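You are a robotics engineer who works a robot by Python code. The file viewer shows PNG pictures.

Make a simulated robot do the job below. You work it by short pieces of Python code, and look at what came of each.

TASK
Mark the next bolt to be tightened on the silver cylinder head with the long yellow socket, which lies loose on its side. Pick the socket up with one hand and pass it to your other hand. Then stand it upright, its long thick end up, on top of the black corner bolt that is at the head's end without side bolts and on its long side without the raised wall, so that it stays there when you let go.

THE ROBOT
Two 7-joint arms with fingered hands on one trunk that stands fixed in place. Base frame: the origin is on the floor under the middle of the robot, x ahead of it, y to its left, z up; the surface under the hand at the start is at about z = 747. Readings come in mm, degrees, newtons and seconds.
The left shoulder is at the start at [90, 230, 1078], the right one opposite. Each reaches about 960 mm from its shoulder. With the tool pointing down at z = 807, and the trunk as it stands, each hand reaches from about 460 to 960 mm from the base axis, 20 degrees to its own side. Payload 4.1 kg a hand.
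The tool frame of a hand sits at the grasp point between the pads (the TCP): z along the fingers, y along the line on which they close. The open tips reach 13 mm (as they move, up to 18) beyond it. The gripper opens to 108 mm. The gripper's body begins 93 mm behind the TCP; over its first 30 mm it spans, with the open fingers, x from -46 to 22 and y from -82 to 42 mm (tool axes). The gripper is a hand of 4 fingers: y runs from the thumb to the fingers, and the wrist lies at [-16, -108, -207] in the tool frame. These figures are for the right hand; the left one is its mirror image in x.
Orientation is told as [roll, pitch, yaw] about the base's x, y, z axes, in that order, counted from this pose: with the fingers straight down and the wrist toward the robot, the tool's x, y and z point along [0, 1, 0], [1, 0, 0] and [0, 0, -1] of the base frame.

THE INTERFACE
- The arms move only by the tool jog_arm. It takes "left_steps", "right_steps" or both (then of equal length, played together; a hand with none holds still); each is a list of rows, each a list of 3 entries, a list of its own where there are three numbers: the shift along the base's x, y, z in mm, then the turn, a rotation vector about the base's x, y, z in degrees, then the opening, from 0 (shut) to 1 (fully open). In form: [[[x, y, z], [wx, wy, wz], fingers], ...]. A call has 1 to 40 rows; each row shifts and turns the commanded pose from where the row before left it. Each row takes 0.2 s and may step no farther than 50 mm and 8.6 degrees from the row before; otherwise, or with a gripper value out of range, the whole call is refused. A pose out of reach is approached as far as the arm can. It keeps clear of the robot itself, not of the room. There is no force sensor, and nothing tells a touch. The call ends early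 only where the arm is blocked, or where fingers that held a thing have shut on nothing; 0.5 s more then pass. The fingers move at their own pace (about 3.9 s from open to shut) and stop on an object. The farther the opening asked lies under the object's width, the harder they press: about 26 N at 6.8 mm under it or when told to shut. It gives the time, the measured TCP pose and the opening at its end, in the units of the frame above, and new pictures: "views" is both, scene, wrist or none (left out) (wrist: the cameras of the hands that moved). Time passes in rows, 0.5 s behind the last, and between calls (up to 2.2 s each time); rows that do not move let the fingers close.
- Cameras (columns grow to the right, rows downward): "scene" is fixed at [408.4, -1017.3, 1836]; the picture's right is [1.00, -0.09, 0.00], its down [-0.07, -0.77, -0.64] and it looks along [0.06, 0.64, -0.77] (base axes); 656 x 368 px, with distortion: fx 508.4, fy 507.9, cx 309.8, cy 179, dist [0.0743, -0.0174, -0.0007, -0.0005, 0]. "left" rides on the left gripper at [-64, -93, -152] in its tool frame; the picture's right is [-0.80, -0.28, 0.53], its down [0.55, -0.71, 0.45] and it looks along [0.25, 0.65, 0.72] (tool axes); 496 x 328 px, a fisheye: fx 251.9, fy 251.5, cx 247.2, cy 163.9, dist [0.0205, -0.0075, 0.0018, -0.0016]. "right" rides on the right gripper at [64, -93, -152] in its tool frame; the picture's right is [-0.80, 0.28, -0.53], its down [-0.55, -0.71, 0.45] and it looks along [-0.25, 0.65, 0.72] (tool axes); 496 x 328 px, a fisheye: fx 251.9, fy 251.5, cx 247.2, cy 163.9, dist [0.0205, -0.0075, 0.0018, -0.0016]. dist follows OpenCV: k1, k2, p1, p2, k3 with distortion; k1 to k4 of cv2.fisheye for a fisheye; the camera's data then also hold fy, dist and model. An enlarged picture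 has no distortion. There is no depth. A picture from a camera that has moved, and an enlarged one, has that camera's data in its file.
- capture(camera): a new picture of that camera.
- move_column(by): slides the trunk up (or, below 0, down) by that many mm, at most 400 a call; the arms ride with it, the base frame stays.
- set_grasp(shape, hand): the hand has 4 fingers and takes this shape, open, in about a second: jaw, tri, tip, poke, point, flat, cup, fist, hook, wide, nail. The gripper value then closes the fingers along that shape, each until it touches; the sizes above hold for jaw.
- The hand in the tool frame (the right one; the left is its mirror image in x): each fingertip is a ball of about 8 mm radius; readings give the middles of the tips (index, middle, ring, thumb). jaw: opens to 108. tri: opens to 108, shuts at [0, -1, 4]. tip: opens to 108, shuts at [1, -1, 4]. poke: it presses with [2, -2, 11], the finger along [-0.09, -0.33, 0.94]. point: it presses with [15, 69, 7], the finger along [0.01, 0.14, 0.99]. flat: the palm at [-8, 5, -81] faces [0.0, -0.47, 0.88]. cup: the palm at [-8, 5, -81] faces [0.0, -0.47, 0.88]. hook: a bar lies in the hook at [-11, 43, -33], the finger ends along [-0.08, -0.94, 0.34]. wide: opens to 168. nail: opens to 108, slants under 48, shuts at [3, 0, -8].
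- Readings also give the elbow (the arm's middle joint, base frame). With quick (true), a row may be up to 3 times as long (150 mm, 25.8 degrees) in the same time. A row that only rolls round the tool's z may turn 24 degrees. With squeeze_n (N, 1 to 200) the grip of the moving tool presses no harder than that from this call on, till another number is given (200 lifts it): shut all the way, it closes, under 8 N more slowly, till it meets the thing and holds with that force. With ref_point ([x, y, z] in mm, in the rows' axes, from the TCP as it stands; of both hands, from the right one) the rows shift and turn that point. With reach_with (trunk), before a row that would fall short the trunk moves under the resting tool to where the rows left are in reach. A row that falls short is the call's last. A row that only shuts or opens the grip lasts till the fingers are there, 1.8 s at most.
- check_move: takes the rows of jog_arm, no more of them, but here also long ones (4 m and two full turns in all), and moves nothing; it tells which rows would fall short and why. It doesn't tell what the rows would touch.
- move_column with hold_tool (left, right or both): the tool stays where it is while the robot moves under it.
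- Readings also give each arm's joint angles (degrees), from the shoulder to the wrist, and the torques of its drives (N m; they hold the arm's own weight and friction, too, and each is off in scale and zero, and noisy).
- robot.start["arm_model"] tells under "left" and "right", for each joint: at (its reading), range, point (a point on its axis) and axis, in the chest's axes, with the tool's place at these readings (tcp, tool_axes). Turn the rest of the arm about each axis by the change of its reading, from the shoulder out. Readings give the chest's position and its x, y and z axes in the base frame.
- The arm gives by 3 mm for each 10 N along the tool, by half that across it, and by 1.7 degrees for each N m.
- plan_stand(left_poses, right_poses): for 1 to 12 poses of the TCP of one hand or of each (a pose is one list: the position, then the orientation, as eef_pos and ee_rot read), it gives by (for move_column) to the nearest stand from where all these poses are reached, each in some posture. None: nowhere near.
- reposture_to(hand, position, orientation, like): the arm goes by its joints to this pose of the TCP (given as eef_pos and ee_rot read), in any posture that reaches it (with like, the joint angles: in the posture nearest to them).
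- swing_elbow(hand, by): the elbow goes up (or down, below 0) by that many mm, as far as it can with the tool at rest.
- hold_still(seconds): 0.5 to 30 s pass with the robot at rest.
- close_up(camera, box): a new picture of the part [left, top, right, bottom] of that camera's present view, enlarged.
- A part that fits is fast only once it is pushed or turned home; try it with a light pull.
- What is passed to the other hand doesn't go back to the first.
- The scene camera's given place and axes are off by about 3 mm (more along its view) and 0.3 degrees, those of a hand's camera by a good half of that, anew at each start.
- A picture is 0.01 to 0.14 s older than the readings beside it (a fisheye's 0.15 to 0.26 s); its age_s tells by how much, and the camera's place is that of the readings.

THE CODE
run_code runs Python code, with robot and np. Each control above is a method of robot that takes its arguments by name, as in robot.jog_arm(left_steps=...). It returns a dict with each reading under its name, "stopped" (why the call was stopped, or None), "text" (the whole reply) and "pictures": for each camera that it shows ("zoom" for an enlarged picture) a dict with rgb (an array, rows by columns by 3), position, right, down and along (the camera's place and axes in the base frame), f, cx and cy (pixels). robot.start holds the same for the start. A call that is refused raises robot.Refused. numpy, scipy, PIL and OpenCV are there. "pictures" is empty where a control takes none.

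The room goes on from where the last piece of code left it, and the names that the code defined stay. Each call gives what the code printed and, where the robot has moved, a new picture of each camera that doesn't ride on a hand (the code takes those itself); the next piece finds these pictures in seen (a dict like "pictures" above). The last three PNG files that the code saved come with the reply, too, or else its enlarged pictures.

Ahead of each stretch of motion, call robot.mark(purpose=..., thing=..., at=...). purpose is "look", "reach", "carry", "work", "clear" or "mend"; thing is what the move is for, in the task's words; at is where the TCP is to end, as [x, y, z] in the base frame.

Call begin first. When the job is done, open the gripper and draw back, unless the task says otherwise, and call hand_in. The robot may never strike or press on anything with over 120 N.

Request:
begin()

```text
The code runs in /workdir/runs/start0.
clock: 0.0
left_eef_pos: [553.6, -95.4, 1109.2]
left_ee_rot: [0.0, -0.1, 0.2]
left_gripper_width: 107.6
left_shape: jaw
left_fingertips: [[-9.6, 61.4, 4.3], [9.6, 62.7, 4.4], [27.9, 62.0, 0.3], [6.2, -60.9, 2.0]]
left_joint angles: [114.6, 32.9, -64.7, 85.9, -100.0, 97.2, -103.4]
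left_joint torques: [22.92, 6.42, 7.79, -2.35, -0.33, -0.01, -0.2]
left_elbow: [423.7, 254.2, 1263.9]
right_eef_pos: [370.9, -564.6, 1103.2]
right_ee_rot: [0.0, 0.0, 0.0]
right_gripper_width: 107.8
right_shape: jaw
right_fingertips: [[8.6, 61.5, 3.3], [-10.6, 62.3, 4.7], [-28.0, 62.2, 0.1], [-6.5, -61.0, 1.9]]
right_joint angles: [-22.1, 86.2, 72.1, 121.0, 99.6, -100.7, 24.4]
right_joint torques: [2.66, 17.41, 6.82, -1.28, -1.07, 0.89, 0.04]
right_elbow: [28.9, -622.1, 1057.1]
trunk travel left (down, up): [-555.0, 385.0]
chest position: [5.3, -4.9, 1048.9]
chest axes: [[1.0, 0.0002, -0.0052], [-0.0002, 1.0, 0.0047], [0.0052, -0.0047, 1.0]]
at 0 s; pictures: scene
```

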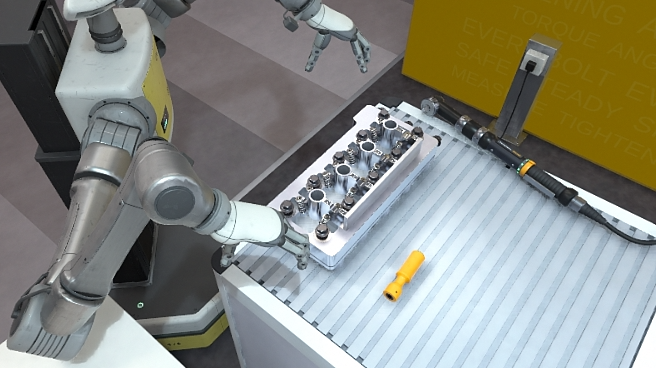

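```python
from PIL import Image
import cv2
print(robot.start.keys())
print(robot.start['arm_model'])
p=robot.start['pictures']['scene']
print({k:v for k,v in p.items() if k!='rgb'})
def save(pic,name):
    Image.fromarray(pic['rgb']).save(name)
z1=robot.close_up(camera='scene',box=[260,90,460,280])
print(z1['text'])
z1=z1['pictures']['zoom']; print(z1['rgb'].shape,{k:v for k,v in z1.items() if k!='rgb'})
save(z1,'z1.png')
z2=robot.close_up(camera='scene',box=[360,235,450,315])['pictures']['zoom']
save(z2,'z2.png')
```

```text
dict_keys(['stopped', 'text', 'clock', 'left_eef_pos', 'left_ee_rot', 'left_gripper_width', 'left_shape', 'left_fingertips', 'left_joint angles', 'left_joint torques', 'left_elbow', 'right_eef_pos', 'right_ee_rot', 'right_gripper_width', 'right_shape', 'right_fingertips', 'right_joint angles', 'right_joint torques', 'right_elbow', 'trunk travel left (down, up)', 'chest position', 'chest axes', 'pictures', 'arm_model'])
{'left': {'at': [114.56, 32.87, -64.7, 85.87, -99.96, 97.23, -103.41], 'range': [[-66.0, 170.0], [-23.0, 147.0], [-147.0, 147.0], [2.0, 144.0], [-164.0, 164.0], [-115.0, 115.0], [-172.0, 172.0]], 'point': [[64.6, 170.6, -0.5], [84.2, 235.3, 28.7], [184.5, 251.6, 82.2], [419.9, 259.0, 213.9], [458.5, 163.9, 254.4], [432.2, -67.7, 271.8], [465.7, -68.0, 228.2]], 'axis': [[0.0015, -0.9567, -0.291], [-0.4201, -0.2647, 0.868], [-0.8733, -0.1422, -0.466], [0.4853, -0.1684, -0.858], [-0.1063, 0.9626, -0.2491], [0.7708, 0.238, 0.5909], [-0.6097, 0.0069, 0.7926]], 'slides': [False, False, False, False, False, False, False], 'tcp': [542.5, -85.7, 66.1], 'tool_axes': [[-0.0008, 1.0, -0.0093], [1.0, 0.0009, 0.01], [0.01, -0.0093, -0.9999]]}, 'right': {'at': [-22.08, 86.16, 72.09, 120.97, 99.59, -100.7, 24.42], 'range': [[-66.0, 170.0], [-23.0, 147.0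], [-147.0, 147.0], [2.0, 144.0], [-164.0, 164.0], [-115.0, 115.0], [-172.0, 172.0]], 'point': [[64.6, -160.7, 1.1], [56.4, -233.8, 2.9], [40.9, -347.5, -1.4], [24.2, -616.5, 13.1], [93.6, -601.5, 97.4], [248.8, -568.2, 269.0], [282.3, -568.6, 225.4]], 'axis': [[-0.0016, -0.9539, 0.3], [-0.9285, 0.1128, 0.3538], [-0.1347, -0.9902, -0.0377], [-0.7771, 0.0819, 0.6241], [0.5965, 0.4123, 0.6886], [0.3276, -0.9083, 0.2601], [0.6092, -0.0073, -0.793]], 'slides': [False, False, False, False, False, False, False], 'tcp': [359.0, -553.9, 62.9], 'tool_axes': [[0.0003, 1.0, -0.009], [1.0, -0.0002, 0.0093], [0.0093, -0.009, -0.9999]]}}
{'position': array([  408.4, -1017.3,  1836. ]), 'right': array([ 0.9956, -0.0934,  0.    ]), 'down': array([-0.0719, -0.766 , -0.6388]), 'along': array([ 0.0597,  0.636 , -0.7694]), 'f': 508.4, 'cx': 309.8, 'cy': 179.0, 'fy': 507.9, 'dist': array([ 0.0743, -0.0174, -0.0007, -0.0005,  0.    ]), 'model': 'radial', 'age_s': 0.118}
1.97 times; it has an f, cx and cy of its own
(373, 656, 3) {'position': array([  408.4, -1017.3,  1836. ]), 'right': array([ 0.9956, -0.0934,  0.    ]), 'down': array([-0.0719, -0.766 , -0.6388]), 'along': array([ 0.0597,  0.636 , -0.7694]), 'f': 1000.6, 'cx': 230.0, 'cy': 174.6, 'age_s': 0.118}
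at 0 s; pictures: z1.png, z2.png
```

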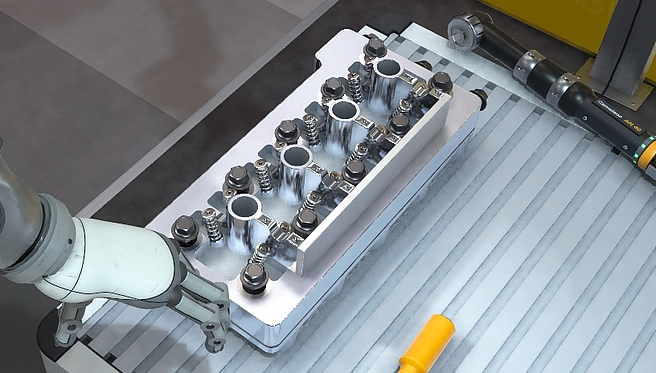

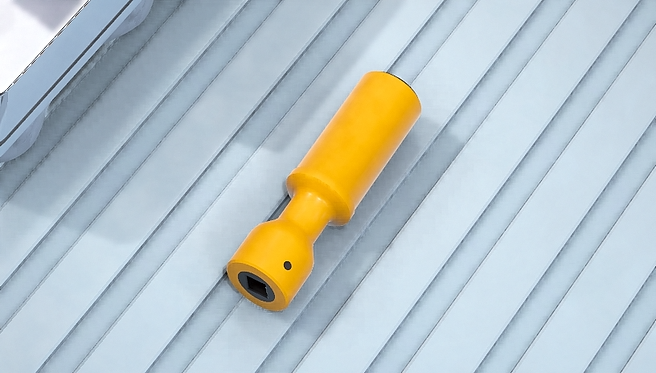

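```python
L0=robot.capture(camera='left')['pictures']['left']
R0=robot.capture(camera='right')['pictures']['right']
print({k:v for k,v in L0.items() if k!='rgb'})
print({k:v for k,v in R0.items() if k!='rgb'})
Image.fromarray(np.vstack([L0['rgb'],R0['rgb']])).resize((992,1312),Image.LANCZOS).save('lr.png')
z3=robot.close_up(camera='scene',box=[270,185,350,250])['pictures']['zoom']
z4=robot.close_up(camera='scene',box=[360,95,450,160])['pictures']['zoom']
save(z3,'z3.png');save(z4,'z4.png')
```

```text
{'position': array([ 461.6, -159.5, 1259.9]), 'right': array([-0.2827, -0.7986, -0.5314]), 'down': array([-0.7068,  0.548 , -0.4475]), 'along': array([ 0.6486,  0.249 , -0.7193]), 'f': 251.9, 'cx': 247.2, 'cy': 163.9, 'fy': 251.5, 'dist': array([ 0.0205, -0.0075,  0.0018, -0.0016]), 'model': 'fisheye', 'age_s': 0.186}
{'position': array([ 277.3, -499.7, 1256.2]), 'right': array([ 0.2822, -0.7989,  0.531 ]), 'down': array([-0.7068, -0.5474, -0.448 ]), 'along': array([ 0.6486, -0.2488, -0.7192]), 'f': 251.9, 'cx': 247.2, 'cy': 163.9, 'fy': 251.5, 'dist': array([ 0.0205, -0.0075,  0.0018, -0.0016]), 'model': 'fisheye', 'age_s': 0.203}
at 0 s; pictures: lr.png, z3.png, z4.png
```

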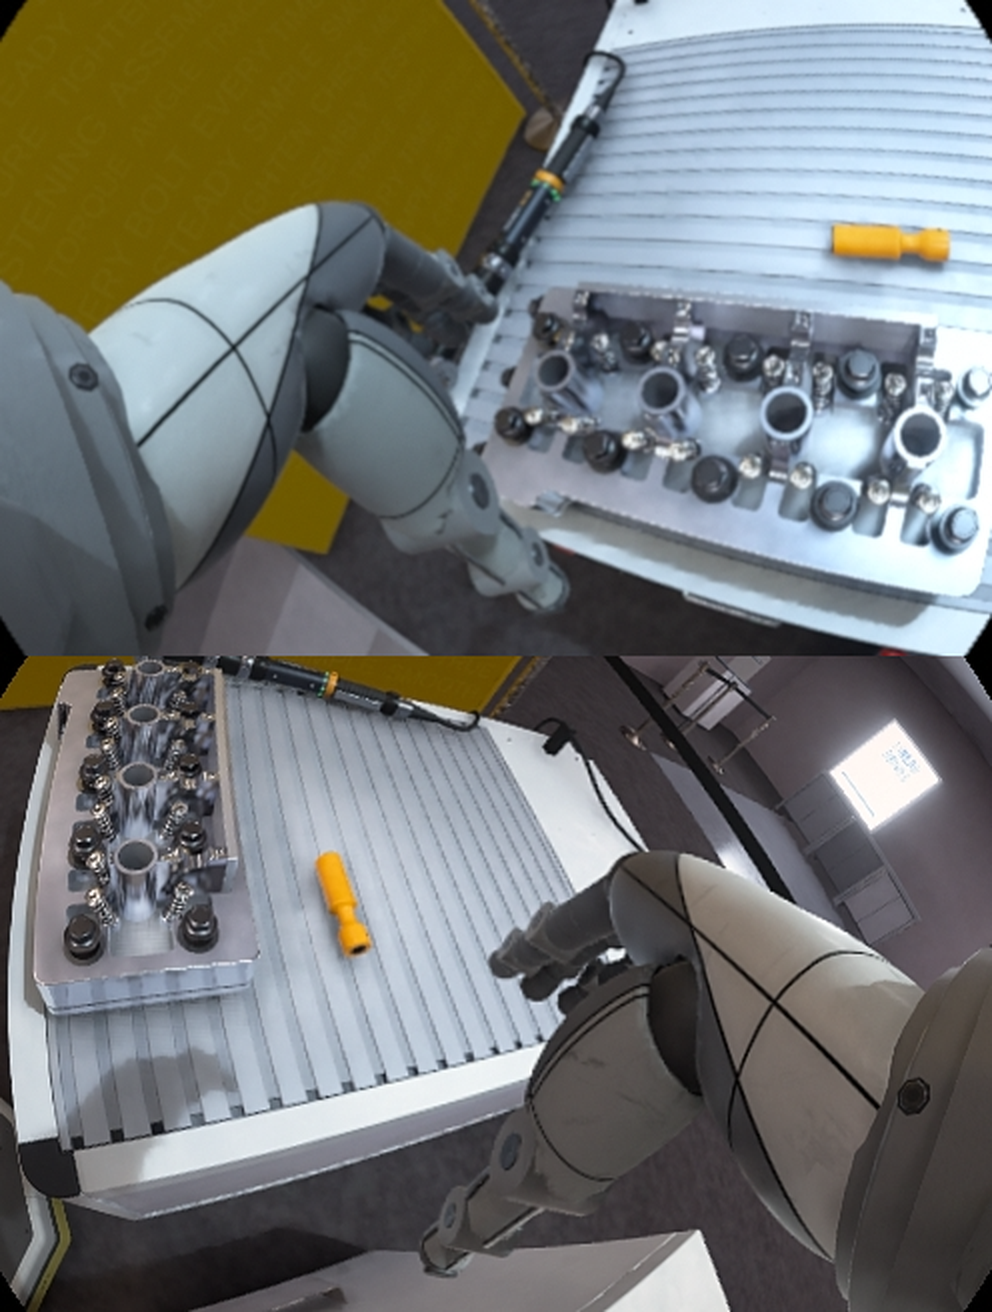

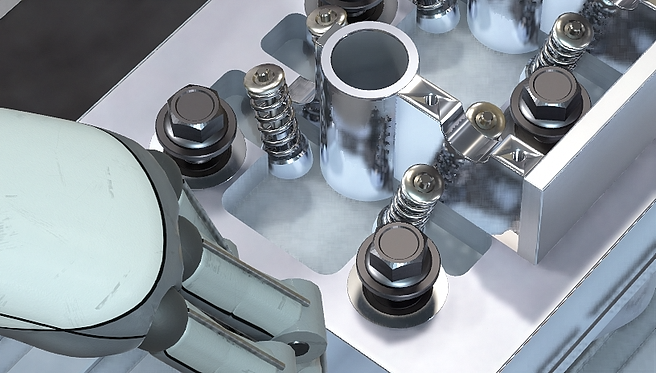

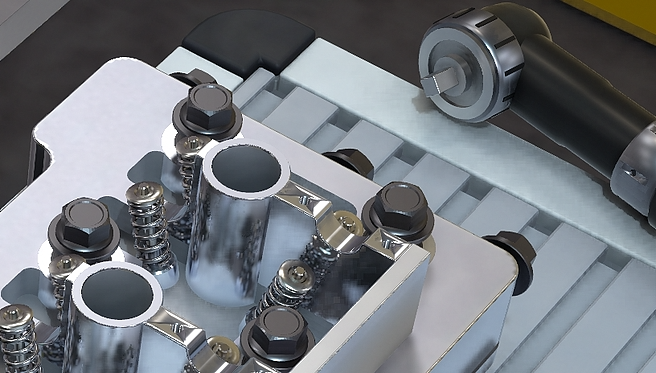

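```python
zr1=robot.close_up(camera='right',box=[10,105,130,185])['pictures']['zoom']
zr2=robot.close_up(camera='right',box=[125,90,220,160])['pictures']['zoom']
zl1=robot.close_up(camera='left',box=[400,90,490,150])['pictures']['zoom']
zl2=robot.close_up(camera='left',box=[420,175,496,290])['pictures']['zoom']
for z in (zr1,zr2,zl1,zl2): print(z['rgb'].shape,{k:v for k,v in z.items() if k!='rgb'})
def up(pic,s=2):
    im=Image.fromarray(pic['rgb']); return np.array(im.resize((im.width*s,im.height*s),Image.BICUBIC))
Image.fromarray(np.vstack([up(zr1),up(zr2)])).save('a.png')
Image.fromarray(np.vstack([up(zl1),up(zl2)])).save('b.png')
```

```text
(496, 496, 3) {'position': array([ 277.3, -499.7, 1256.2]), 'right': array([ 0.2822, -0.7989,  0.531 ]), 'down': array([-0.7068, -0.5474, -0.448 ]), 'along': array([ 0.6486, -0.2488, -0.7192]), 'f': 563.8, 'cx': 777.9, 'cy': 310.7, 'age_s': 0.203}
(496, 496, 3) {'position': array([ 277.3, -499.7, 1256.2]), 'right': array([ 0.2822, -0.7989,  0.531 ]), 'down': array([-0.7068, -0.5474, -0.448 ]), 'along': array([ 0.6486, -0.2488, -0.7192]), 'f': 1146.9, 'cx': 619.9, 'cy': 444.2, 'age_s': 0.203}
(496, 496, 3) {'position': array([ 461.6, -159.5, 1259.9]), 'right': array([-0.2827, -0.7986, -0.5314]), 'down': array([-0.7068,  0.548 , -0.4475]), 'along': array([ 0.6486,  0.249 , -0.7193]), 'f': 633.6, 'cx': -436.7, 'cy': 409.9, 'age_s': 0.186}
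(496, 496, 3) {'position': array([ 461.6, -159.5, 1259.9]), 'right': array([-0.2827, -0.7986, -0.5314]), 'down': array([-0.7068,  0.548 , -0.4475]), 'along': array([ 0.6486,  0.249 , -0.7193]), 'f': 544.5, 'cx': -441.2, 'cy': -4.2, 'age_s': 0.186}
at 0 s; pictures: a.png, b.png
```

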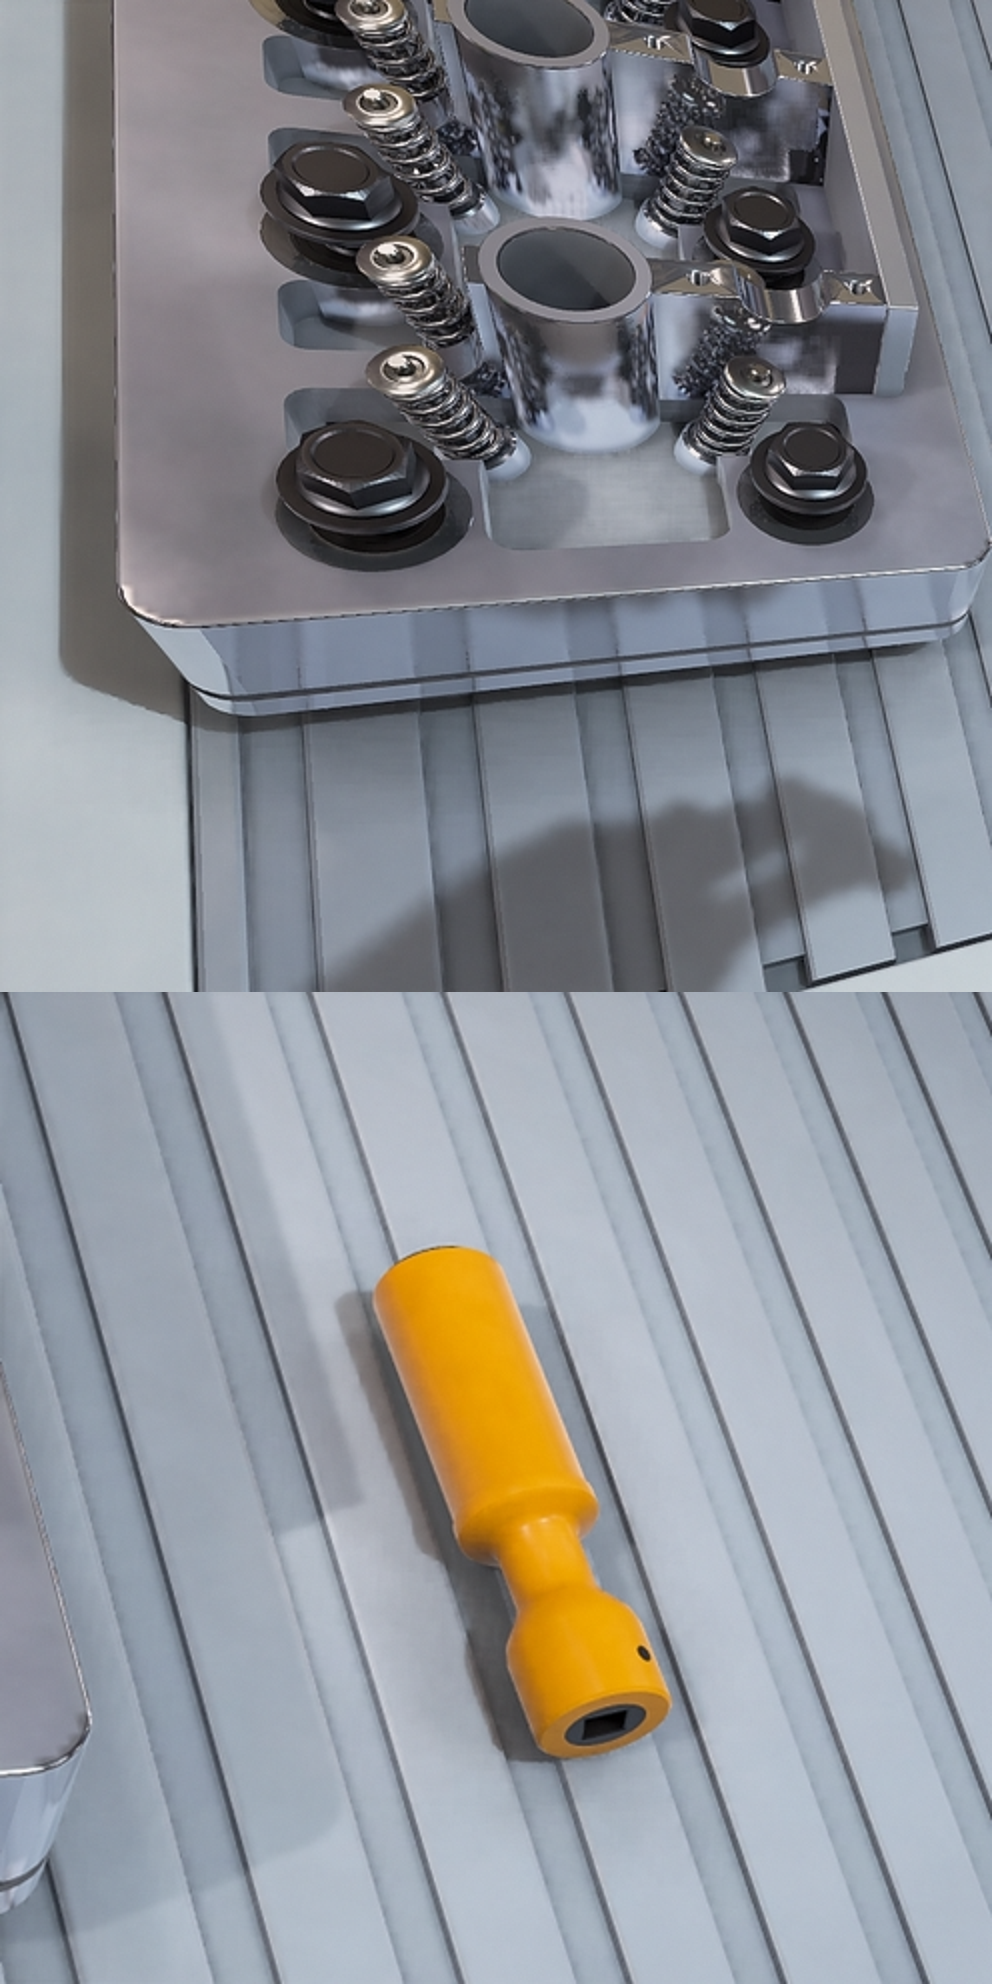

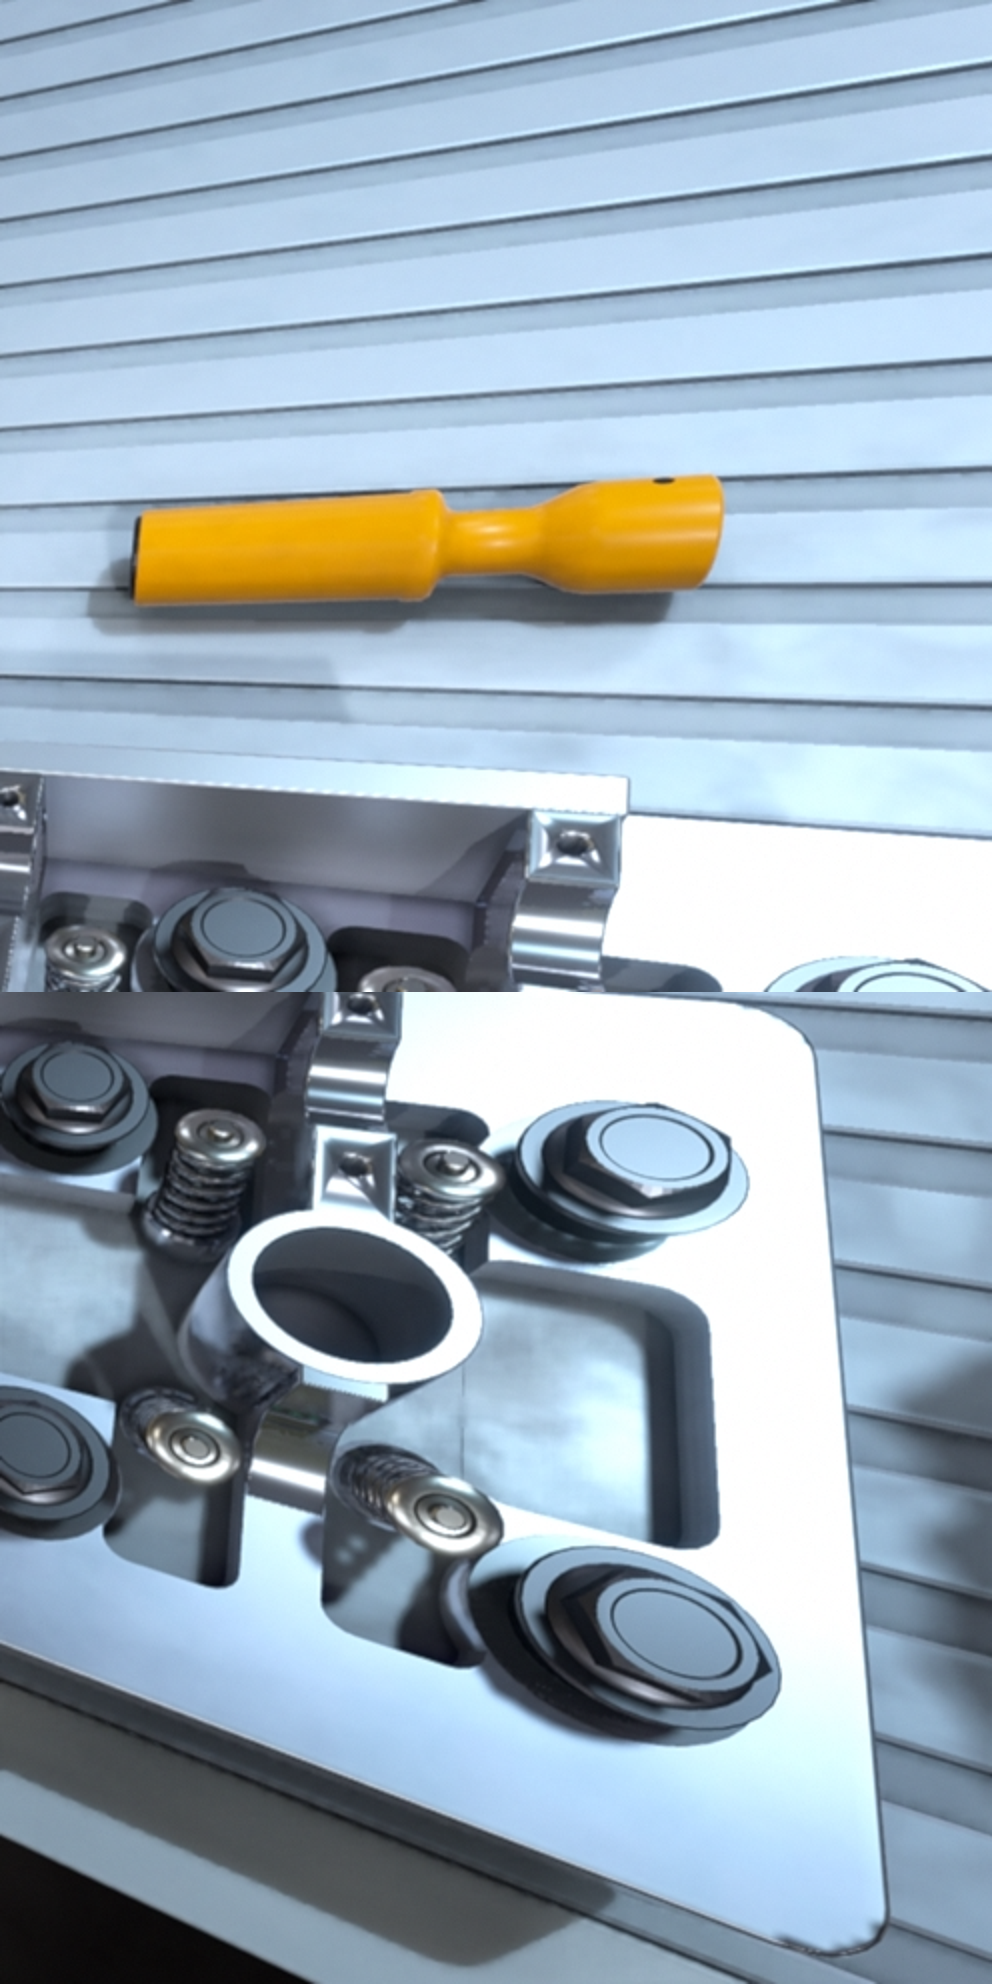

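```python
from scipy.spatial.transform import Rotation as Rot
from scipy.optimize import least_squares
np.set_printoptions(precision=2,suppress=True,linewidth=160)
def ray(p,u,v):
    if 'model' in p:
        K=np.array([[p['f'],0,p['cx']],[0,p['fy'],p['cy']],[0,0,1.]])
        pt=np.array([[[u,v]]],float)
        if p['model']=='fisheye': x,y=cv2.fisheye.undistortPoints(pt,K,np.array(p['dist']))[0,0]
        else: x,y=cv2.undistortPoints(pt,K,np.array(p['dist']))[0,0]
    else: x,y=(u-p['cx'])/p['f'],(v-p['cy'])/p['f']
    d=x*p['right']+y*p['down']+p['along']
    return np.array(p['position'],float),d/np.linalg.norm(d)
def proj(p,X):
    X=np.atleast_2d(X)-p['position']
    c=np.stack([X@p['right'],X@p['down'],X@p['along']],1)
    if 'model' in p:
        K=np.array([[p['f'],0,p['cx']],[0,p['fy'],p['cy']],[0,0,1.]])
        if p['model']=='fisheye': return cv2.fisheye.projectPoints(c[None],np.zeros(3),np.zeros(3),K,np.array(p['dist']))[0].reshape(-1,2)
        return cv2.projectPoints(c,np.zeros(3),np.zeros(3),K,np.array(p['dist']))[0].reshape(-1,2)
    return np.stack([p['cx']+p['f']*c[:,0]/c[:,2],p['cy']+p['f']*c[:,1]/c[:,2]],1)
def tri(obs):
    A=np.zeros((3,3));b=np.zeros(3);rs=[ray(*o) for o in obs]
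    for o,d in rs:
        M=np.eye(3)-np.outer(d,d);A+=M;b+=M@o
    X=np.linalg.solve(A,b)
    return X,np.array([np.linalg.norm(np.cross(X-o,d)) for o,d in rs])
def onz(p,u,v,z):
    o,d=ray(p,u,v);return o+d*(z-o[2])/d[2]
h=lambda u,v,off=0:((u-0.5)/2,(v-off-0.5)/2)
print('target',tri([(z3,193.5,105),(zr1,*h(350,453)),(zl2,*h(676,1634,992))]))
print('other',tri([(z3,398.5,243),(zr1,*h(814,448)),(zl2,*h(663,1150,992))]))
print('tube',tri([(z3,370,60),(zr1,*h(567,270)),(zl2,*h(354,1294,992))]))
print('spring',tri([(z3,263,74),(zr1,*h(401,362)),(zl2,*h(446,1517,992))]))
print('sq end',tri([(z2,256,286),(zr2,*h(604,1724,992))]))
for zz in (760,765,770):
    print(zz,onz(z2,394,92,zz),onz(zl1,*h(135,558),zz),onz(zr2,*h(435,1278,992),zz), onz(zl1,*h(712,531),zz))
```

```text
target (array([ 421.18, -285.13,  869.63]), array([2.3 , 3.08, 1.16]))
other (array([ 497.92, -361.94,  869.2 ]), array([1.89, 2.1 , 0.97]))
tube (array([ 493.83, -285.9 ,  892.15]), array([2.39, 2.83, 0.75]))
spring (array([ 451.14, -271.24,  869.58]), array([2.6 , 3.01, 0.61]))
sq end (array([ 641.75, -494.43,  762.3 ]), array([1.19, 1.19]))
760 [ 734.67 -391.82  760.  ] [ 733.17 -397.52  760.  ] [ 740.39 -389.14  760.  ] [ 639.59 -500.73  760.  ]
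765 [ 733.16 -394.72  765.  ] [ 730.45 -395.14  765.  ] [ 735.73 -390.25  765.  ] [ 637.81 -497.32  765.  ]
770 [ 731.64 -397.63  770.  ] [ 727.74 -392.76  770.  ] [ 731.06 -391.36  770.  ] [ 636.03 -493.9   770.  ]
at 0 s; pictures: none, as the robot has not moved
```

```python
def ymask(p):
    a=p['rgb'].astype(float)
    s=(a[...,0]-a[...,2])/(a[...,0]+a[...,2]+1)
    m=((s>0.35)&(a[...,0]>110)&(a[...,0]>a[...,1]*1.12)).astype(np.uint8)
    return m
def contour(p):
    m=ymask(p);cs,_=cv2.findContours(m,cv2.RETR_EXTERNAL,cv2.CHAIN_APPROX_NONE)
    return max(cs,key=cv2.contourArea)[:,0].astype(float)
def rays(p,uv):
    d=((uv[:,0]-p['cx'])/p['f'])[:,None]*p['right']+((uv[:,1]-p['cy'])/p['f'])[:,None]*p['down']+p['along']
    return d/np.linalg.norm(d,axis=1)[:,None]
def sr(p,uv,A,a):
    d=rays(p,uv);o=p['position']
    n=np.cross(d,a);nn=np.linalg.norm(n,axis=1);n/=nn[:,None]
    r=n@(o-A)
    w=o-A;b=d@a
    s=(w@a-b*(d@w))/(1-b*b)
    return s,r
A0=np.array([641.,-495,764]);B0=np.array([733,-393,764.]);a0=(B0-A0)/np.linalg.norm(B0-A0)
img=np.full((500,1300,3),255,np.uint8)
for x in range(-10,150,10):
    cv2.line(img,(int((x+15)*7.5),0),(int((x+15)*7.5),500),(220,220,220));cv2.putText(img,str(x),(int((x+15)*7.5),15),0,0.4,(0,0,0))
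for y in range(-25,26,5):
    cv2.line(img,(0,int(250+y*7.5)),(1300,int(250+y*7.5)),(220,220,220));cv2.putText(img,str(y),(0,int(250+y*7.5)),0,0.4,(0,0,0))
for p_,c in ((z2,(255,0,0)),(zr2,(0,160,0)),(zl1,(0,0,255))):
    s,r=sr(p_,contour(p_),A0,a0)
    for x,y in zip(s,r): cv2.circle(img,(int((x+15)*7.5),int(250+y*7.5)),1,c,-1)
Image.fromarray(img).save('prof.png')
```

```text
at 0 s; pictures: prof.png
```

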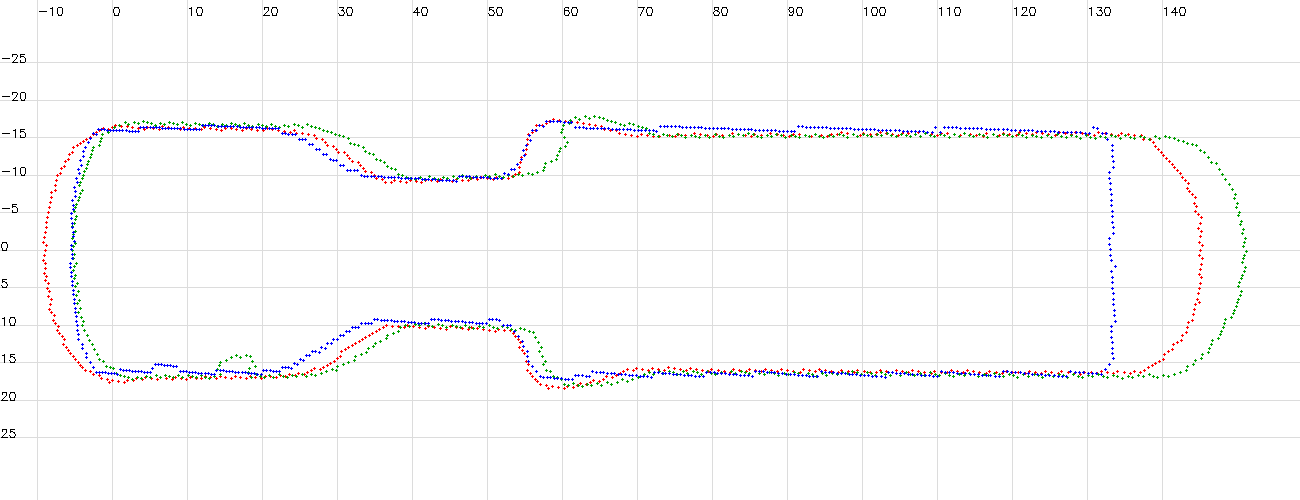

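```python
from scipy.spatial.transform import Slerp
RB=np.array([[0,1,0],[1,0,0],[0,0,-1.]]).T
def Rof(e): return Rot.from_euler('xyz',e,degrees=True).as_matrix()@RB
def eof(R): return Rot.from_matrix(R@RB.T).as_euler('xyz',degrees=True)
def pose(r,hd): return np.array(r[hd+'_eef_pos'],float),Rof(r[hd+'_ee_rot'])
def rv(R1,R0): return Rot.from_matrix(R1@R0.T).as_rotvec(degrees=True)
def row(p0,R0,p1,R1,g): return [list(map(float,p1-p0)),list(map(float,rv(R1,R0))),float(g)]
def Rside(hd,az):
    z=np.array([np.cos(np.radians(az)),np.sin(np.radians(az)),0]);x=np.array([0,0,1. if hd=='right' else -1.])
    return np.stack([x,np.cross(z,x),z],1)
st=robot.start
A0=np.array([640.5,-495.5,764.]);BOLT=np.array([421.2,-285.1,869.5])
yaw=np.degrees(np.arctan2(a0[1],a0[0]))-90
Rg=Rof([0,0,yaw]);Pg=A0+78*a0+[0,0,6]
pr,Rr=pose(st,'right');pl,Rl=pose(st,'left')
for H,azr,azl in (([540,-330,1030.],55,-85),([540,-330,1030.],40,-100),([560,-250,1050.],65,-75)):
    H=np.array(H)
    rows=[row(pr,Rr,Pg+[0,0,70],Rg,.6),row(Pg+[0,0,70],Rg,Pg,Rg,.6),row(Pg,Rg,Pg+[0,0,120],Rg,.6),row(Pg+[0,0,120],Rg,H,Rside('right',azr),.6)]
    c=robot.check_move(right_steps=rows);print(c['text'])
    RL=Rside('left',azl);HL=H+[0,0,42];pre=HL-90*RL[:,2]
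    rows=[row(pl,Rl,pre,RL,.6),row(pre,RL,HL,RL,.6),row(HL,RL,BOLT+[0,0,150],RL,.6),row(BOLT+[0,0,150],RL,BOLT+[0,0,120],RL,.6)]
    c=robot.check_move(left_steps=rows);print(c['text'])
print(c.keys())
```

```text
right hand would fall short: row 1, 2, 3, 4 (row 1: joint 1, 2 at its end (1 is at the shoulder); short by 19.0 mm and 2.0 degrees; another posture of the arm reaches the last pose; with reach_with the robot looks for a place from which the rows are in reach)
right fingertips at the last pose, as now bent (base frame): [[590.0, -360.0, 1039.0], [591.0, -361.0, 1020.0], [589.0, -364.0, 1002.0], [489.0, -292.0, 1023.0]]
left hand would fall short: row 2, 3, 4 (row 2: joint 5 at its end (1 is at the shoulder); short by 74.0 mm and 0.0 degrees; another posture of the arm reaches the last pose; with reach_with the robot looks for a place from which the rows are in reach)
left fingertips at the last pose, as now bent (base frame): [[481.0, -283.0, 998.0], [482.0, -283.0, 979.0], [482.0, -279.0, 961.0], [360.0, -292.0, 982.0]]
right hand would fall short: row 1, 2, 3, 4 (row 1: joint 1, 2 at its end (1 is at the shoulder); short by 19.0 mm and 2.0 degrees; another posture of the arm reaches the last pose; with reach_with the robot looks for a place from which the rows are in reach)
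right fingertips at the last pose, as now bent (base frame): [[580.0, -373.0, 1039.0], [581.0, -374.0, 1020.0], [578.0, -376.0, 1002.0], [500.0, -281.0, 1023.0]]
every row is in reach
left fingertips at the last pose, as now bent (base frame): [[480.0, -299.0, 998.0], [481.0, -299.0, 979.0], [481.0, -295.0, 961.0], [360.0, -276.0, 982.0]]
right hand would fall short: row 1, 2, 3, 4 (row 1: joint 1, 2 at its end (1 is at the shoulder); short by 19.0 mm and 2.0 degrees; another posture of the arm reaches the last pose; with reach_with the robot looks for a place from which the rows are in reach)
right fingertips at the last pose, as now bent (base frame): [[615.0, -271.0, 1059.0], [616.0, -271.0, 1040.0], [614.0, -275.0, 1022.0], [504.0, -221.0, 1043.0]]
left hand would fall short: row 2, 3, 4 (row 2: joint 5 at its end (1 is at the shoulder); short by 90.0 mm and 3.0 degrees; another posture of the arm reaches the last pose; with reach_with the robot looks for a place from which the rows are in reach)
left fingertips at the last pose, as now bent (base frame): [[480.0, -273.0, 998.0], [481.0, -273.0, 979.0], [480.0, -269.0, 961.0], [362.0, -302.0, 982.0]]
dict_keys(['stopped', 'text', 'left hand would fall short', 'left fingertips at the last pose, as now bent (base frame)', 'pictures'])
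at 0 s; pictures: scene
```

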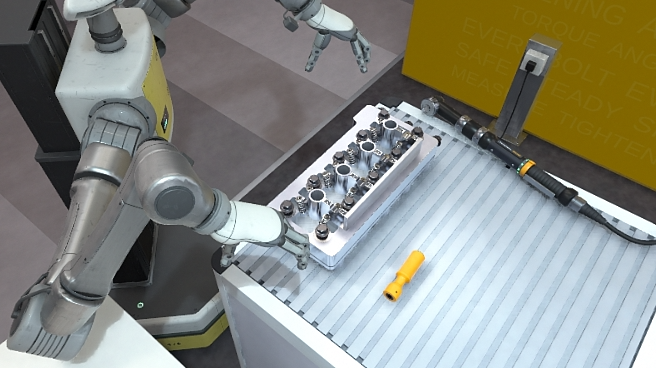

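```python
AM=st['arm_model']
def fk(hd,q,r=st,full=False):
    m=AM[hd];R=np.eye(3);t=np.zeros(3);pts=[];axs=[]
    for i in range(7):
        a=np.array(m['axis'][i]);a=a/np.linalg.norm(a);p=np.array(m['point'][i])
        pts.append(R@p+t);axs.append(R@a)
        Ri=cv2.Rodrigues(a*np.radians(q[i]-m['at'][i]))[0]
        t=t+R@(p-Ri@p);R=R@Ri
    C=np.array(r['chest axes']).T;c=np.array(r['chest position'])
    P=C@(R@np.array(m['tcp'])+t)+c;RR=C@R@np.array(m['tool_axes']).T
    if full: return P,RR,np.array(pts)@C.T+c,np.array(axs)@C.T
    return P,RR
for hd in ('left','right'):
    P,RR,pts,axs=fk(hd,st[hd+'_joint angles'],full=True);print(P,eof(RR));print(pts)
def ik(hd,P,R,q0,r=st,w=1e-3):
    rg=np.array(AM[hd]['range'])
    def f(q):
        p,RR=fk(hd,q,r);return np.r_[p-P,3*rv(RR,R),w*(q-q0)]
    s=least_squares(f,np.clip(q0,rg[:,0]+.1,rg[:,1]-.1),bounds=(rg[:,0],rg[:,1]),max_nfev=60)
    return s.x,np.linalg.norm(s.fun[:6])
rng=np.random.default_rng(0)
def sols(hd,P,R,n=30,r=st):
    rg=np.array(AM[hd]['range']);out=[]
    for i in range(n):
        q,e=ik(hd,P,R,rng.uniform(rg[:,0],rg[:,1]),r)
        if e<1: out.append(np.r_[q,fk(hd,q,r,True)[2][3]])
    out=np.array(out)
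    return out[np.argsort(out[:,0])] if len(out) else out
print(sols('right',Pg,Rg).round(0))
print(sols('right',np.array([540,-330,1030.]),Rside('right',45)).round(0))
```

```text
[ 548.26  -90.8  1112.21] [-0.29 -0.37  0.05]
[[  69.86  165.72 1048.87]
 [  89.6   230.28 1078.28]
 [ 190.12  246.38 1131.41]
 [ 426.1   253.3  1262.11]
 [ 464.87  158.01 1302.  ]
 [ 438.68  -73.68 1318.38]
 [ 472.03  -73.79 1274.66]]
[ 364.76 -558.79 1107.42] [-0.31 -0.21  0.05]
[[  69.94 -165.59 1048.91]
 [  61.75 -238.7  1050.41]
 [  46.27 -352.39 1045.74]
 [  29.74 -621.45 1059.24]
 [  99.59 -606.71 1143.22]
 [ 255.72 -573.93 1314.08]
 [ 288.98 -574.14 1270.29]]
[[  34.   31.   -8.   94.    6. -100.   51.  315. -408.  799.]
 [  34.   27.   -3.   93.    1. -100.   46.  321. -384.  789.]
 [  35.   42.    0.   89. -164.   97. -137.  307. -470.  844.]
 [  38.   12.   33.   97.  163.   98. -171.  338. -306.  774.]
 [  40.   56.  -20.   87. -148.   90. -122.  305. -521.  917.]
 [  48.   63.  -37.   85. -138.   83. -114.  309. -538.  972.]
 [  50.   67.  -57.  101.   41.  -82.   91.  304. -545.  984.]
 [  51.   66.  -44.   85. -135.   81. -111.  312. -542.  994.]
 [  54.   69.  -63.  102.   43.  -79.   93.  306. -548. 1004.]
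 [  57.   -9.   53.   85.  -45.  -80.    2.  396. -150.  845.]
 [  72.  -13.   79.   84.  -58.  -67.   -9.  421. -104.  918.]
 [  84.   71.  -98.   83. -116.   60.  -95.  341. -520. 1125.]
 [  99.   -7.  124.   82.  -80.  -40.  -21.  451.  -96. 1070.]
 [ 100.   -8.  132.  103.  126.   41.  125.  447.  -86. 1072.]
 [ 103.   67. -137.  103.   54.  -48.  121.  355. -485. 1190.]
 [ 105.   -3.  141.  103.  127.   34.  118.  450. -100. 1110.]
 [ 107.   -1.  145.  103.  128.   31.  115.  451. -106. 1124.]
 [ 108.   60. -140.   81.  -99.   39.  -87.  377. -448. 1211.]
 [ 108.   -0.  147.  103.  129.   29.  112.  451. -112. 1133.]
 [ 108.   62. -147.  103.   54.  -41.  126.  367. -459. 1213.]
 [ 110.   57. -147.   81.  -95.   35.  -86.  385. -429. 1223.]]
[[ -12.   84.   21.  139. -164.   37.  -16.   65. -622. 1020.]
 [  -9.   73.   -4.  140.  -14.  -38.  172.   63. -605.  932.]
 [  -9.   73.   -4.  140.  -14.  -38.  172.   63. -605.  932.]
 [  -4.   55.    2.  144.    6.  -44.  141.   79. -555.  831.]
 [  -4.   55.    2.  144.    6.  -44.  141.   79. -555.  831.]
 [   0.   47.   29.  134. -132.   49.  -76.   99. -527.  797.]
 [   5.   35.   33.  134. -129.   57.  -89.  129. -472.  748.]
 [  33.   -3.   63.  136. -132.   94. -129.  293. -223.  732.]
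 [ 106.  109. -139.  135.  -53.  -47. -128.  104. -604. 1168.]
 [ 125.   24.  139.  137.  -35. -115.  -53.  411. -234. 1289.]
 [ 130.   34.  145.  135.  -42. -108.  -64.  382. -287. 1321.]]
at 0 s; pictures: none, as the robot has not moved
```

```python
def track(hd,q,wps,r=st,step=15):
    q=np.array(q,float);out=[]
    P0,R0=fk(hd,q,r)
    for P1,R1 in wps:
        w=rv(R1,R0);n=int(max(np.linalg.norm(P1-P0)/step,np.linalg.norm(w)/3))+1
        for k in range(1,n+1):
            P=P0+(P1-P0)*k/n;R=Rot.from_rotvec(w*k/n,degrees=True).as_matrix()@R0
            for it in range(3):
                p,RR,pts,axs=fk(hd,q,r,True)
                J=np.vstack([np.cross(axs,p-pts).T,200*axs.T])
                e=np.r_[P-p,200*np.radians(rv(R,RR))]
                q=q+np.degrees(J.T@np.linalg.solve(J@J.T+4*np.eye(6),e))
        out.append(np.r_[q,pts[3],pts[5]]);P0,R0=P1,R1
    return np.array(out)
qpre,e=ik('right',Pg+[0,0,120],Rg,np.array([45,55,-35,105,30,-95,75.]));print(qpre,e,fk('right',qpre,st,True)[2][3])
for H,azr,azl in (([540,-330,1030.],40,-100),([600,-330,1000.],45,-95),([620,-250,1000.],50,-90),([620,-250,1000.],65,-70),([620,-380,980.],50,-85)):
    H=np.array(H);print(H,azr,azl)
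    print(track('right',qpre,[(Pg,Rg),(Pg+[0,0,120],Rg),(H,Rside('right',azr))]).round(0)[[0,2]])
    RL=Rside('left',azl);HL=H+[0,0,42];pre=HL-90*RL[:,2]
    print(track('left',st['left_joint angles'],[(pre,RL),(HL,RL),(BOLT+[0,0,120],Rside('left',-100))]).round(0))
print(sols('left',BOLT+[0,0,120],Rside('left',-100)).round(0))
for uv in ((215,262),(395,102),(355,367),(655,225)): print(onz(p,*uv,747))
```

```text
[  49.02   60.55  -33.33  102.43   40.66 -100.96   75.82] 0.0005005367329514082 [ 322.76 -526.49  967.14]
[ 540. -330. 1030.] 40 -100
[[  40.   57.  -38.  100.   32.  -90.   79.  300. -522.  911.  601. -377.  977.]
 [   6.   31.    8.  149.   14.  -64.  114.  140. -436.  726.  312. -380. 1014.]]
[[  66.   23.  -43.  101. -139.   32.  -63.  450.  292.  940.  485.  -19. 1056.]
 [  69.   10.  -43.   94. -148.   35.  -61.  450.  204.  933.  469. -107. 1056.]
 [  49.    9.  -47.  119. -164.   47.  -58.  386.  233.  816.  350.  -63.  973.]]
[ 600. -330. 1000.] 45 -95
[[  40.   57.  -38.  100.   32.  -90.   79.  300. -522.  911.  601. -377.  977.]
 [   8.   30.    7.  137.   20.  -53.  107.  156. -431.  727.  377. -400.  984.]]
[[  65.   22.  -44.   95. -143.   29.  -62.  446.  287.  928.  518.  -25. 1026.]
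 [  68.    9.  -44.   86. -151.   30.  -61.  447.  199.  925.  510. -114. 1026.]
 [  49.    9.  -46.  119. -164.   47.  -59.  384.  231.  813.  350.  -63.  973.]]
[ 620. -250. 1000.] 50 -90
[[  40.   57.  -38.  100.   32.  -90.   79.  300. -522.  911.  601. -377.  977.]
 [  14.   26.   -3.  136.   13.  -54.  109.  196. -402.  723.  404. -339.  984.]]
[[  61.   31.  -41.  104. -145.   31.  -58.  428.  354.  923.  512.   47. 1026.]
 [  64.   18.  -42.   96. -153.   35.  -57.  444.  266.  915.  512.  -43. 1026.]
 [  51.   10.  -47.  119. -165.   47.  -56.  391.  235.  822.  350.  -63.  973.]]
[ 620. -250. 1000.] 65 -70
[[  40.   57.  -38.  100.   32.  -90.   79.  300. -522.  911.  601. -377.  977.]
 [  14.   31.    5.  132.   44.  -50.   93.  196. -435.  742.  434. -392.  984.]]
[[  70.   30.  -53.  121. -177.   69.  -22.  453.  323.  972.  417.   -8. 1026.]
 [  75.   18.  -55.  106. -180.   65.  -22.  465.  242.  977.  447.  -93. 1026.]
 [  70.   19.  -62.  122. -177.   50.  -22.  455.  257.  944.  350.  -63.  973.]]
[ 620. -380.  980.] 50 -85
[[  40.   57.  -38.  100.   32.  -90.   79.  300. -522.  911.  601. -377.  977.]
 [   6.   35.   14.  128.   40.  -44.   95.  143. -461.  744.  404. -469.  964.]]
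[[  67.   14.  -48.   97. -170.   42.  -39.  450.  232.  927.  486.  -94. 1006.]
 [  73.    2.  -48.   81. -175.   39.  -38.  444.  144.  942.  494. -183. 1006.]
 [  59.   15.  -54.  120. -170.   48.  -40.  426.  251.  875.  350.  -63.  973.]]
[[  14.  -23.  -48.  122.    8.  -59.   82.  165.   64.  720.]
 [  14.  -23.  -48.  122.    8.  -59.   82.  165.   64.  720.]
 [  21.  -16.  -51.  122.    6.  -56.   93.  207.  103.  715.]
 [  25.  -12.  -53.  122.    4.  -54.  101.  233.  126.  718.]
 [  32.   -4.  -57.  121.   -1.  -51.  115.  280.  164.  732.]
 [  33.   -3.  -58.  121.   -1.  -50.  117.  288.  170.  736.]
 [  37.   -0.  -38.  117. -157.   49.  -81.  321.  191.  755.]
 [  39.    1.  -39.  117. -158.   48.  -78.  331.  198.  762.]
 [  39.    2.  -61.  121.   -5.  -49.  128.  323.  195.  757.]
 [  43.    5.  -42.  118. -160.   48.  -70.  354.  214.  782.]
 [  49.    9.  -47.  119. -164.   47.  -58.  386.  233.  816.]
 [  49.    9.  -47.  119. -164.   47.  -58.  386.  233.  816.]
 [  49.    9.  -47.  119. -164.   47.  -58.  386.  233.  816.]
 [  49.    9.  -47.  119. -164.   47.  -58.  386.  233.  816.]
 [  49.    9.  -47.  119. -164.   47.  -58.  386.  233.  816.]
 [  53.   12.  -71.  119.  -15.  -47.  155.  396.  238.  828.]
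 [  95.   22. -105.  117.  -31.  -58. -143.  475.  224. 1094.]
 [ 101.   21. -110.  116.  -32.  -61. -135.  470.  207. 1132.]
 [ 129.    9. -133.  116.  -29.  -74. -100.  390.   87. 1271.]]
[ 237.82 -358.09  747.  ]
[791.61 173.86 747.  ]
[ 539.77 -640.95  747.  ]
[1345.54 -349.17  747.  ]
at 0 s; pictures: none, as the robot has not moved
```

```python
o,d1=ray(p,110,296);_,d2=ray(p,184,366);n=np.cross(d1,d2)
for uv in ((349,287),(260,297),(150,320)):
    oo,d=ray(R0,*uv);print('white edge',oo+d*((o-oo)@n)/(d@n))
for zz in (500,700,800,900): print(zz,onz(p,110,296,zz),onz(p,184,366,zz),onz(p,0,343,zz))
for H,azr in (([560,-280,1050.],60),([560,-280,1050.],75),([560,-280,1050.],90),([600,-300,1080.],75),([600,-300,1080.],90)):
    H=np.array(H);print(H,azr)
    t=track('right',qpre,[(Pg,Rg),(Pg+[0,0,120],Rg),(H,Rside('right',azr))]);print(t[2].round(0))
    s=sols('right',H,Rside('right',azr),40);s=s[(s[:,5]<0)&(s[:,0]<90)&(s[:,1]>20)];print(s.round(0))
for yl in (0,-20,-45):
    print(track('left',st['left_joint angles'],[(np.array([560,-280,1150.]),Rof([0,0,yl])),(BOLT+[0,0,125],Rof([0,0,yl]))]).round(0))
```

```text
white edge [ 441.19 -897.74  945.36]
white edge [ 416.86 -837.03  732.38]
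white edge [ 269.37 -657.06  541.04]
500 [ -91.6  -289.66  500.  ] [ 129.02 -509.91  500.  ] [-351.55 -396.23  500.  ]
700 [ -16.75 -398.58  700.  ] [ 170.84 -585.87  700.  ] [-237.78 -489.21  700.  ]
800 [  20.68 -453.05  800.  ] [ 191.75 -623.85  800.  ] [-180.9  -535.69  800.  ]
900 [  58.1  -507.51  900.  ] [ 212.66 -661.83  900.  ] [-124.02 -582.18  900.  ]
[ 560. -280. 1050.] 60
[  12.   34.   13.  144.   43.  -60.  102.  181. -452.  748.  363. -405. 1034.]
[[   2.   74.   -8.  136.    0.  -25.  162.  108. -605.  939.]
 [   3.   63.   -2.  140.   19.  -32.  139.  116. -581.  879.]
 [   4.   91.  -17.  128.  -40.  -20. -146.  109. -622. 1047.]
 [   4.   58.    0.  141.   25.  -36.  131.  124. -564.  851.]
 [   6.   51.    4.  142.   33.  -43.  120.  137. -535.  813.]
 [  13.   32.   14.  144.   43.  -62.  101.  186. -443.  743.]
 [  14.   30.   15.  144.   44.  -63.   99.  191. -433.  739.]
 [  83.  106. -105.  127.  -65.  -31. -111.  131. -602. 1167.]
 [  85.  106. -108.  127.  -66.  -31. -111.  131. -602. 1168.]]
[ 560. -280. 1050.] 75
[  13.   37.   21.  136.   72.  -58.   86.  186. -475.  767.  402. -452. 1034.]
[[ -51.  120.   33.  110. -105.  -31.  -61.  148. -577. 1207.]
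 [ -49.  120.   31.  110. -104.  -32.  -61.  149. -576. 1210.]
 [ -39.  126.   16.  110.  -98.  -39.  -63.  163. -557. 1239.]
 [ -35.  134.    5.  110.  -92.  -49.  -65.  185. -525. 1274.]
 [   8.   50.   14.  136.   71.  -42.   91.  148. -536.  818.]
 [  11.   42.   18.  136.   72.  -52.   88.  171. -499.  783.]
 [  18.   29.   25.  136.   71.  -68.   83.  216. -427.  746.]
 [  22.  101.  -25.  117. -132.  -13.  -40.  124. -613. 1126.]
 [  47.  104.  -55.  116. -120.  -18.  -51.  132. -606. 1151.]
 [  60.  105.  -70.  117. -118.  -20.  -54.  134. -604. 1159.]
 [  62.  105.  -72.  117. -117.  -20.  -54.  134. -604. 1160.]
 [  78.  105.  -90.  116. -116.  -22.  -56.  137. -601. 1169.]]
[ 560. -280. 1050.] 90
[  18.   39.   24.  125.   96.  -64.   70.  212. -484.  787.  452. -487. 1034.]
[[ -44.  138.   13.   98. -109.  -59.  -47.  218. -511. 1269.]
 [ -43.  147.    3.   98. -100.  -69.  -50.  246. -470. 1293.]
 [  10.   73.    7.  123.  125.  -29.   53.  141. -604.  949.]
 [  10.   71.    8.  123.  122.  -31.   55.  143. -600.  936.]
 [  10.   66.   11.  123.  115.  -35.   60.  149. -587.  906.]
 [  11.   80.    3.  121.  139.  -24.   42.  137. -614.  993.]
 [  11.   82.    1.  120.  143.  -24.   38.  137. -615. 1003.]
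 [  14.   87.   -4.  118.  158.  -23.   25.  138. -618. 1037.]
 [  27.   22.   35.  125.   87.  -86.   71.  276. -386.  756.]
 [  35.   98.  -34.  111. -164.  -27.   -8.  150. -611. 1115.]
 [  37.   98.  -37.  111. -162.  -27.  -10.  151. -610. 1119.]
 [  78.  101.  -85.  109. -146.  -33.  -25.  164. -598. 1164.]]
[ 600. -300. 1080.] 75
[  21.   40.   21.  128.   74.  -59.   84.  228. -484.  795.  442. -472. 1064.]
[[ -49.  124.   34.  101. -112.  -32.  -48.  166. -564. 1224.]
 [ -42.  127.   24.  101. -106.  -36.  -50.  173. -551. 1243.]
 [ -40.  129.   20.  101. -104.  -39.  -51.  178. -544. 1251.]
 [ -35.  147.   -2.  101.  -88.  -59.  -54.  223. -466. 1314.]
 [  11.   84.  -11.  126.   54.   -4.  122.  135. -617. 1012.]
 [  12.   65.    6.  128.   77.  -29.   94.  159. -584.  903.]
 [  21.   39.   21.  128.   74.  -61.   84.  232. -477.  791.]
 [  22.   97.  -16.  123.  149.   -1.   40.  135. -615. 1106.]
 [  25.   30.   27.  128.   72.  -72.   81.  264. -429.  773.]
 [  28.   26.   30.  128.   70.  -77.   79.  282. -402.  768.]
 [  30.   23.   32.  128.   69.  -81.   78.  295. -382.  767.]
 [  34.  100.  -29.  115. -164.   -9.   -4.  142. -610. 1127.]
 [  46.  101.  -44.  112. -149.  -12.  -19.  146. -607. 1142.]
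 [  70.  103.  -72.  111. -136.  -17.  -32.  150. -601. 1163.]]
[ 600. -300. 1080.] 90
[  25.   42.   23.  116.   97.  -66.   68.  253. -489.  817.  492. -507. 1064.]
[[  19.   65.    9.  115.  116.  -41.   60.  191. -580.  914.]
 [  20.   75.    2.  113.  130.  -33.   50.  176. -602.  971.]
 [  21.   56.   14.  115.  108.  -50.   64.  210. -552.  872.]
 [  23.   48.   19.  116.  102.  -58.   67.  231. -521.  840.]
 [  28.   89.  -16.  108.  164.  -28.   23.  169. -612. 1063.]
 [  31.   31.   31.  116.   90.  -80.   69.  292. -430.  794.]
 [  60.   97.  -58.  103. -164.  -32.   -5.  178. -601. 1138.]
 [  72.   98.  -73.  102. -158.  -34.  -11.  181. -597. 1154.]
 [  76.   98.  -77.  101. -156.  -34.  -12.  182. -595. 1159.]
 [  77.   98.  -79.  101. -156.  -34.  -13.  183. -595. 1161.]
 [  80.   98.  -83.  101. -154.  -35.  -14.  184. -593. 1165.]]
[[ 128.    3.  -65.   40. -102.   95. -117.  368.   45. 1269.  452. -264. 1357.]
 [ 120.    2.  -69.   77. -103.   97.  -82.  396.   52. 1225.  313. -269. 1201.]]
[[ 123.    8.  -61.   48. -100.   87. -132.  394.   82. 1260.  464. -228. 1357.]
 [ 116.    7.  -67.   83. -105.   87.  -97.  417.   86. 1217.  325. -233. 1201.]]
[[ 117.   10.  -56.   49.  -94.   79. -157.  418.  107. 1235.  495. -192. 1357.]
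 [ 109.   11.  -64.   87. -105.   76. -122.  442.  123. 1188.  356. -197. 1201.]]
at 0 s; pictures: none, as the robot has not moved
```

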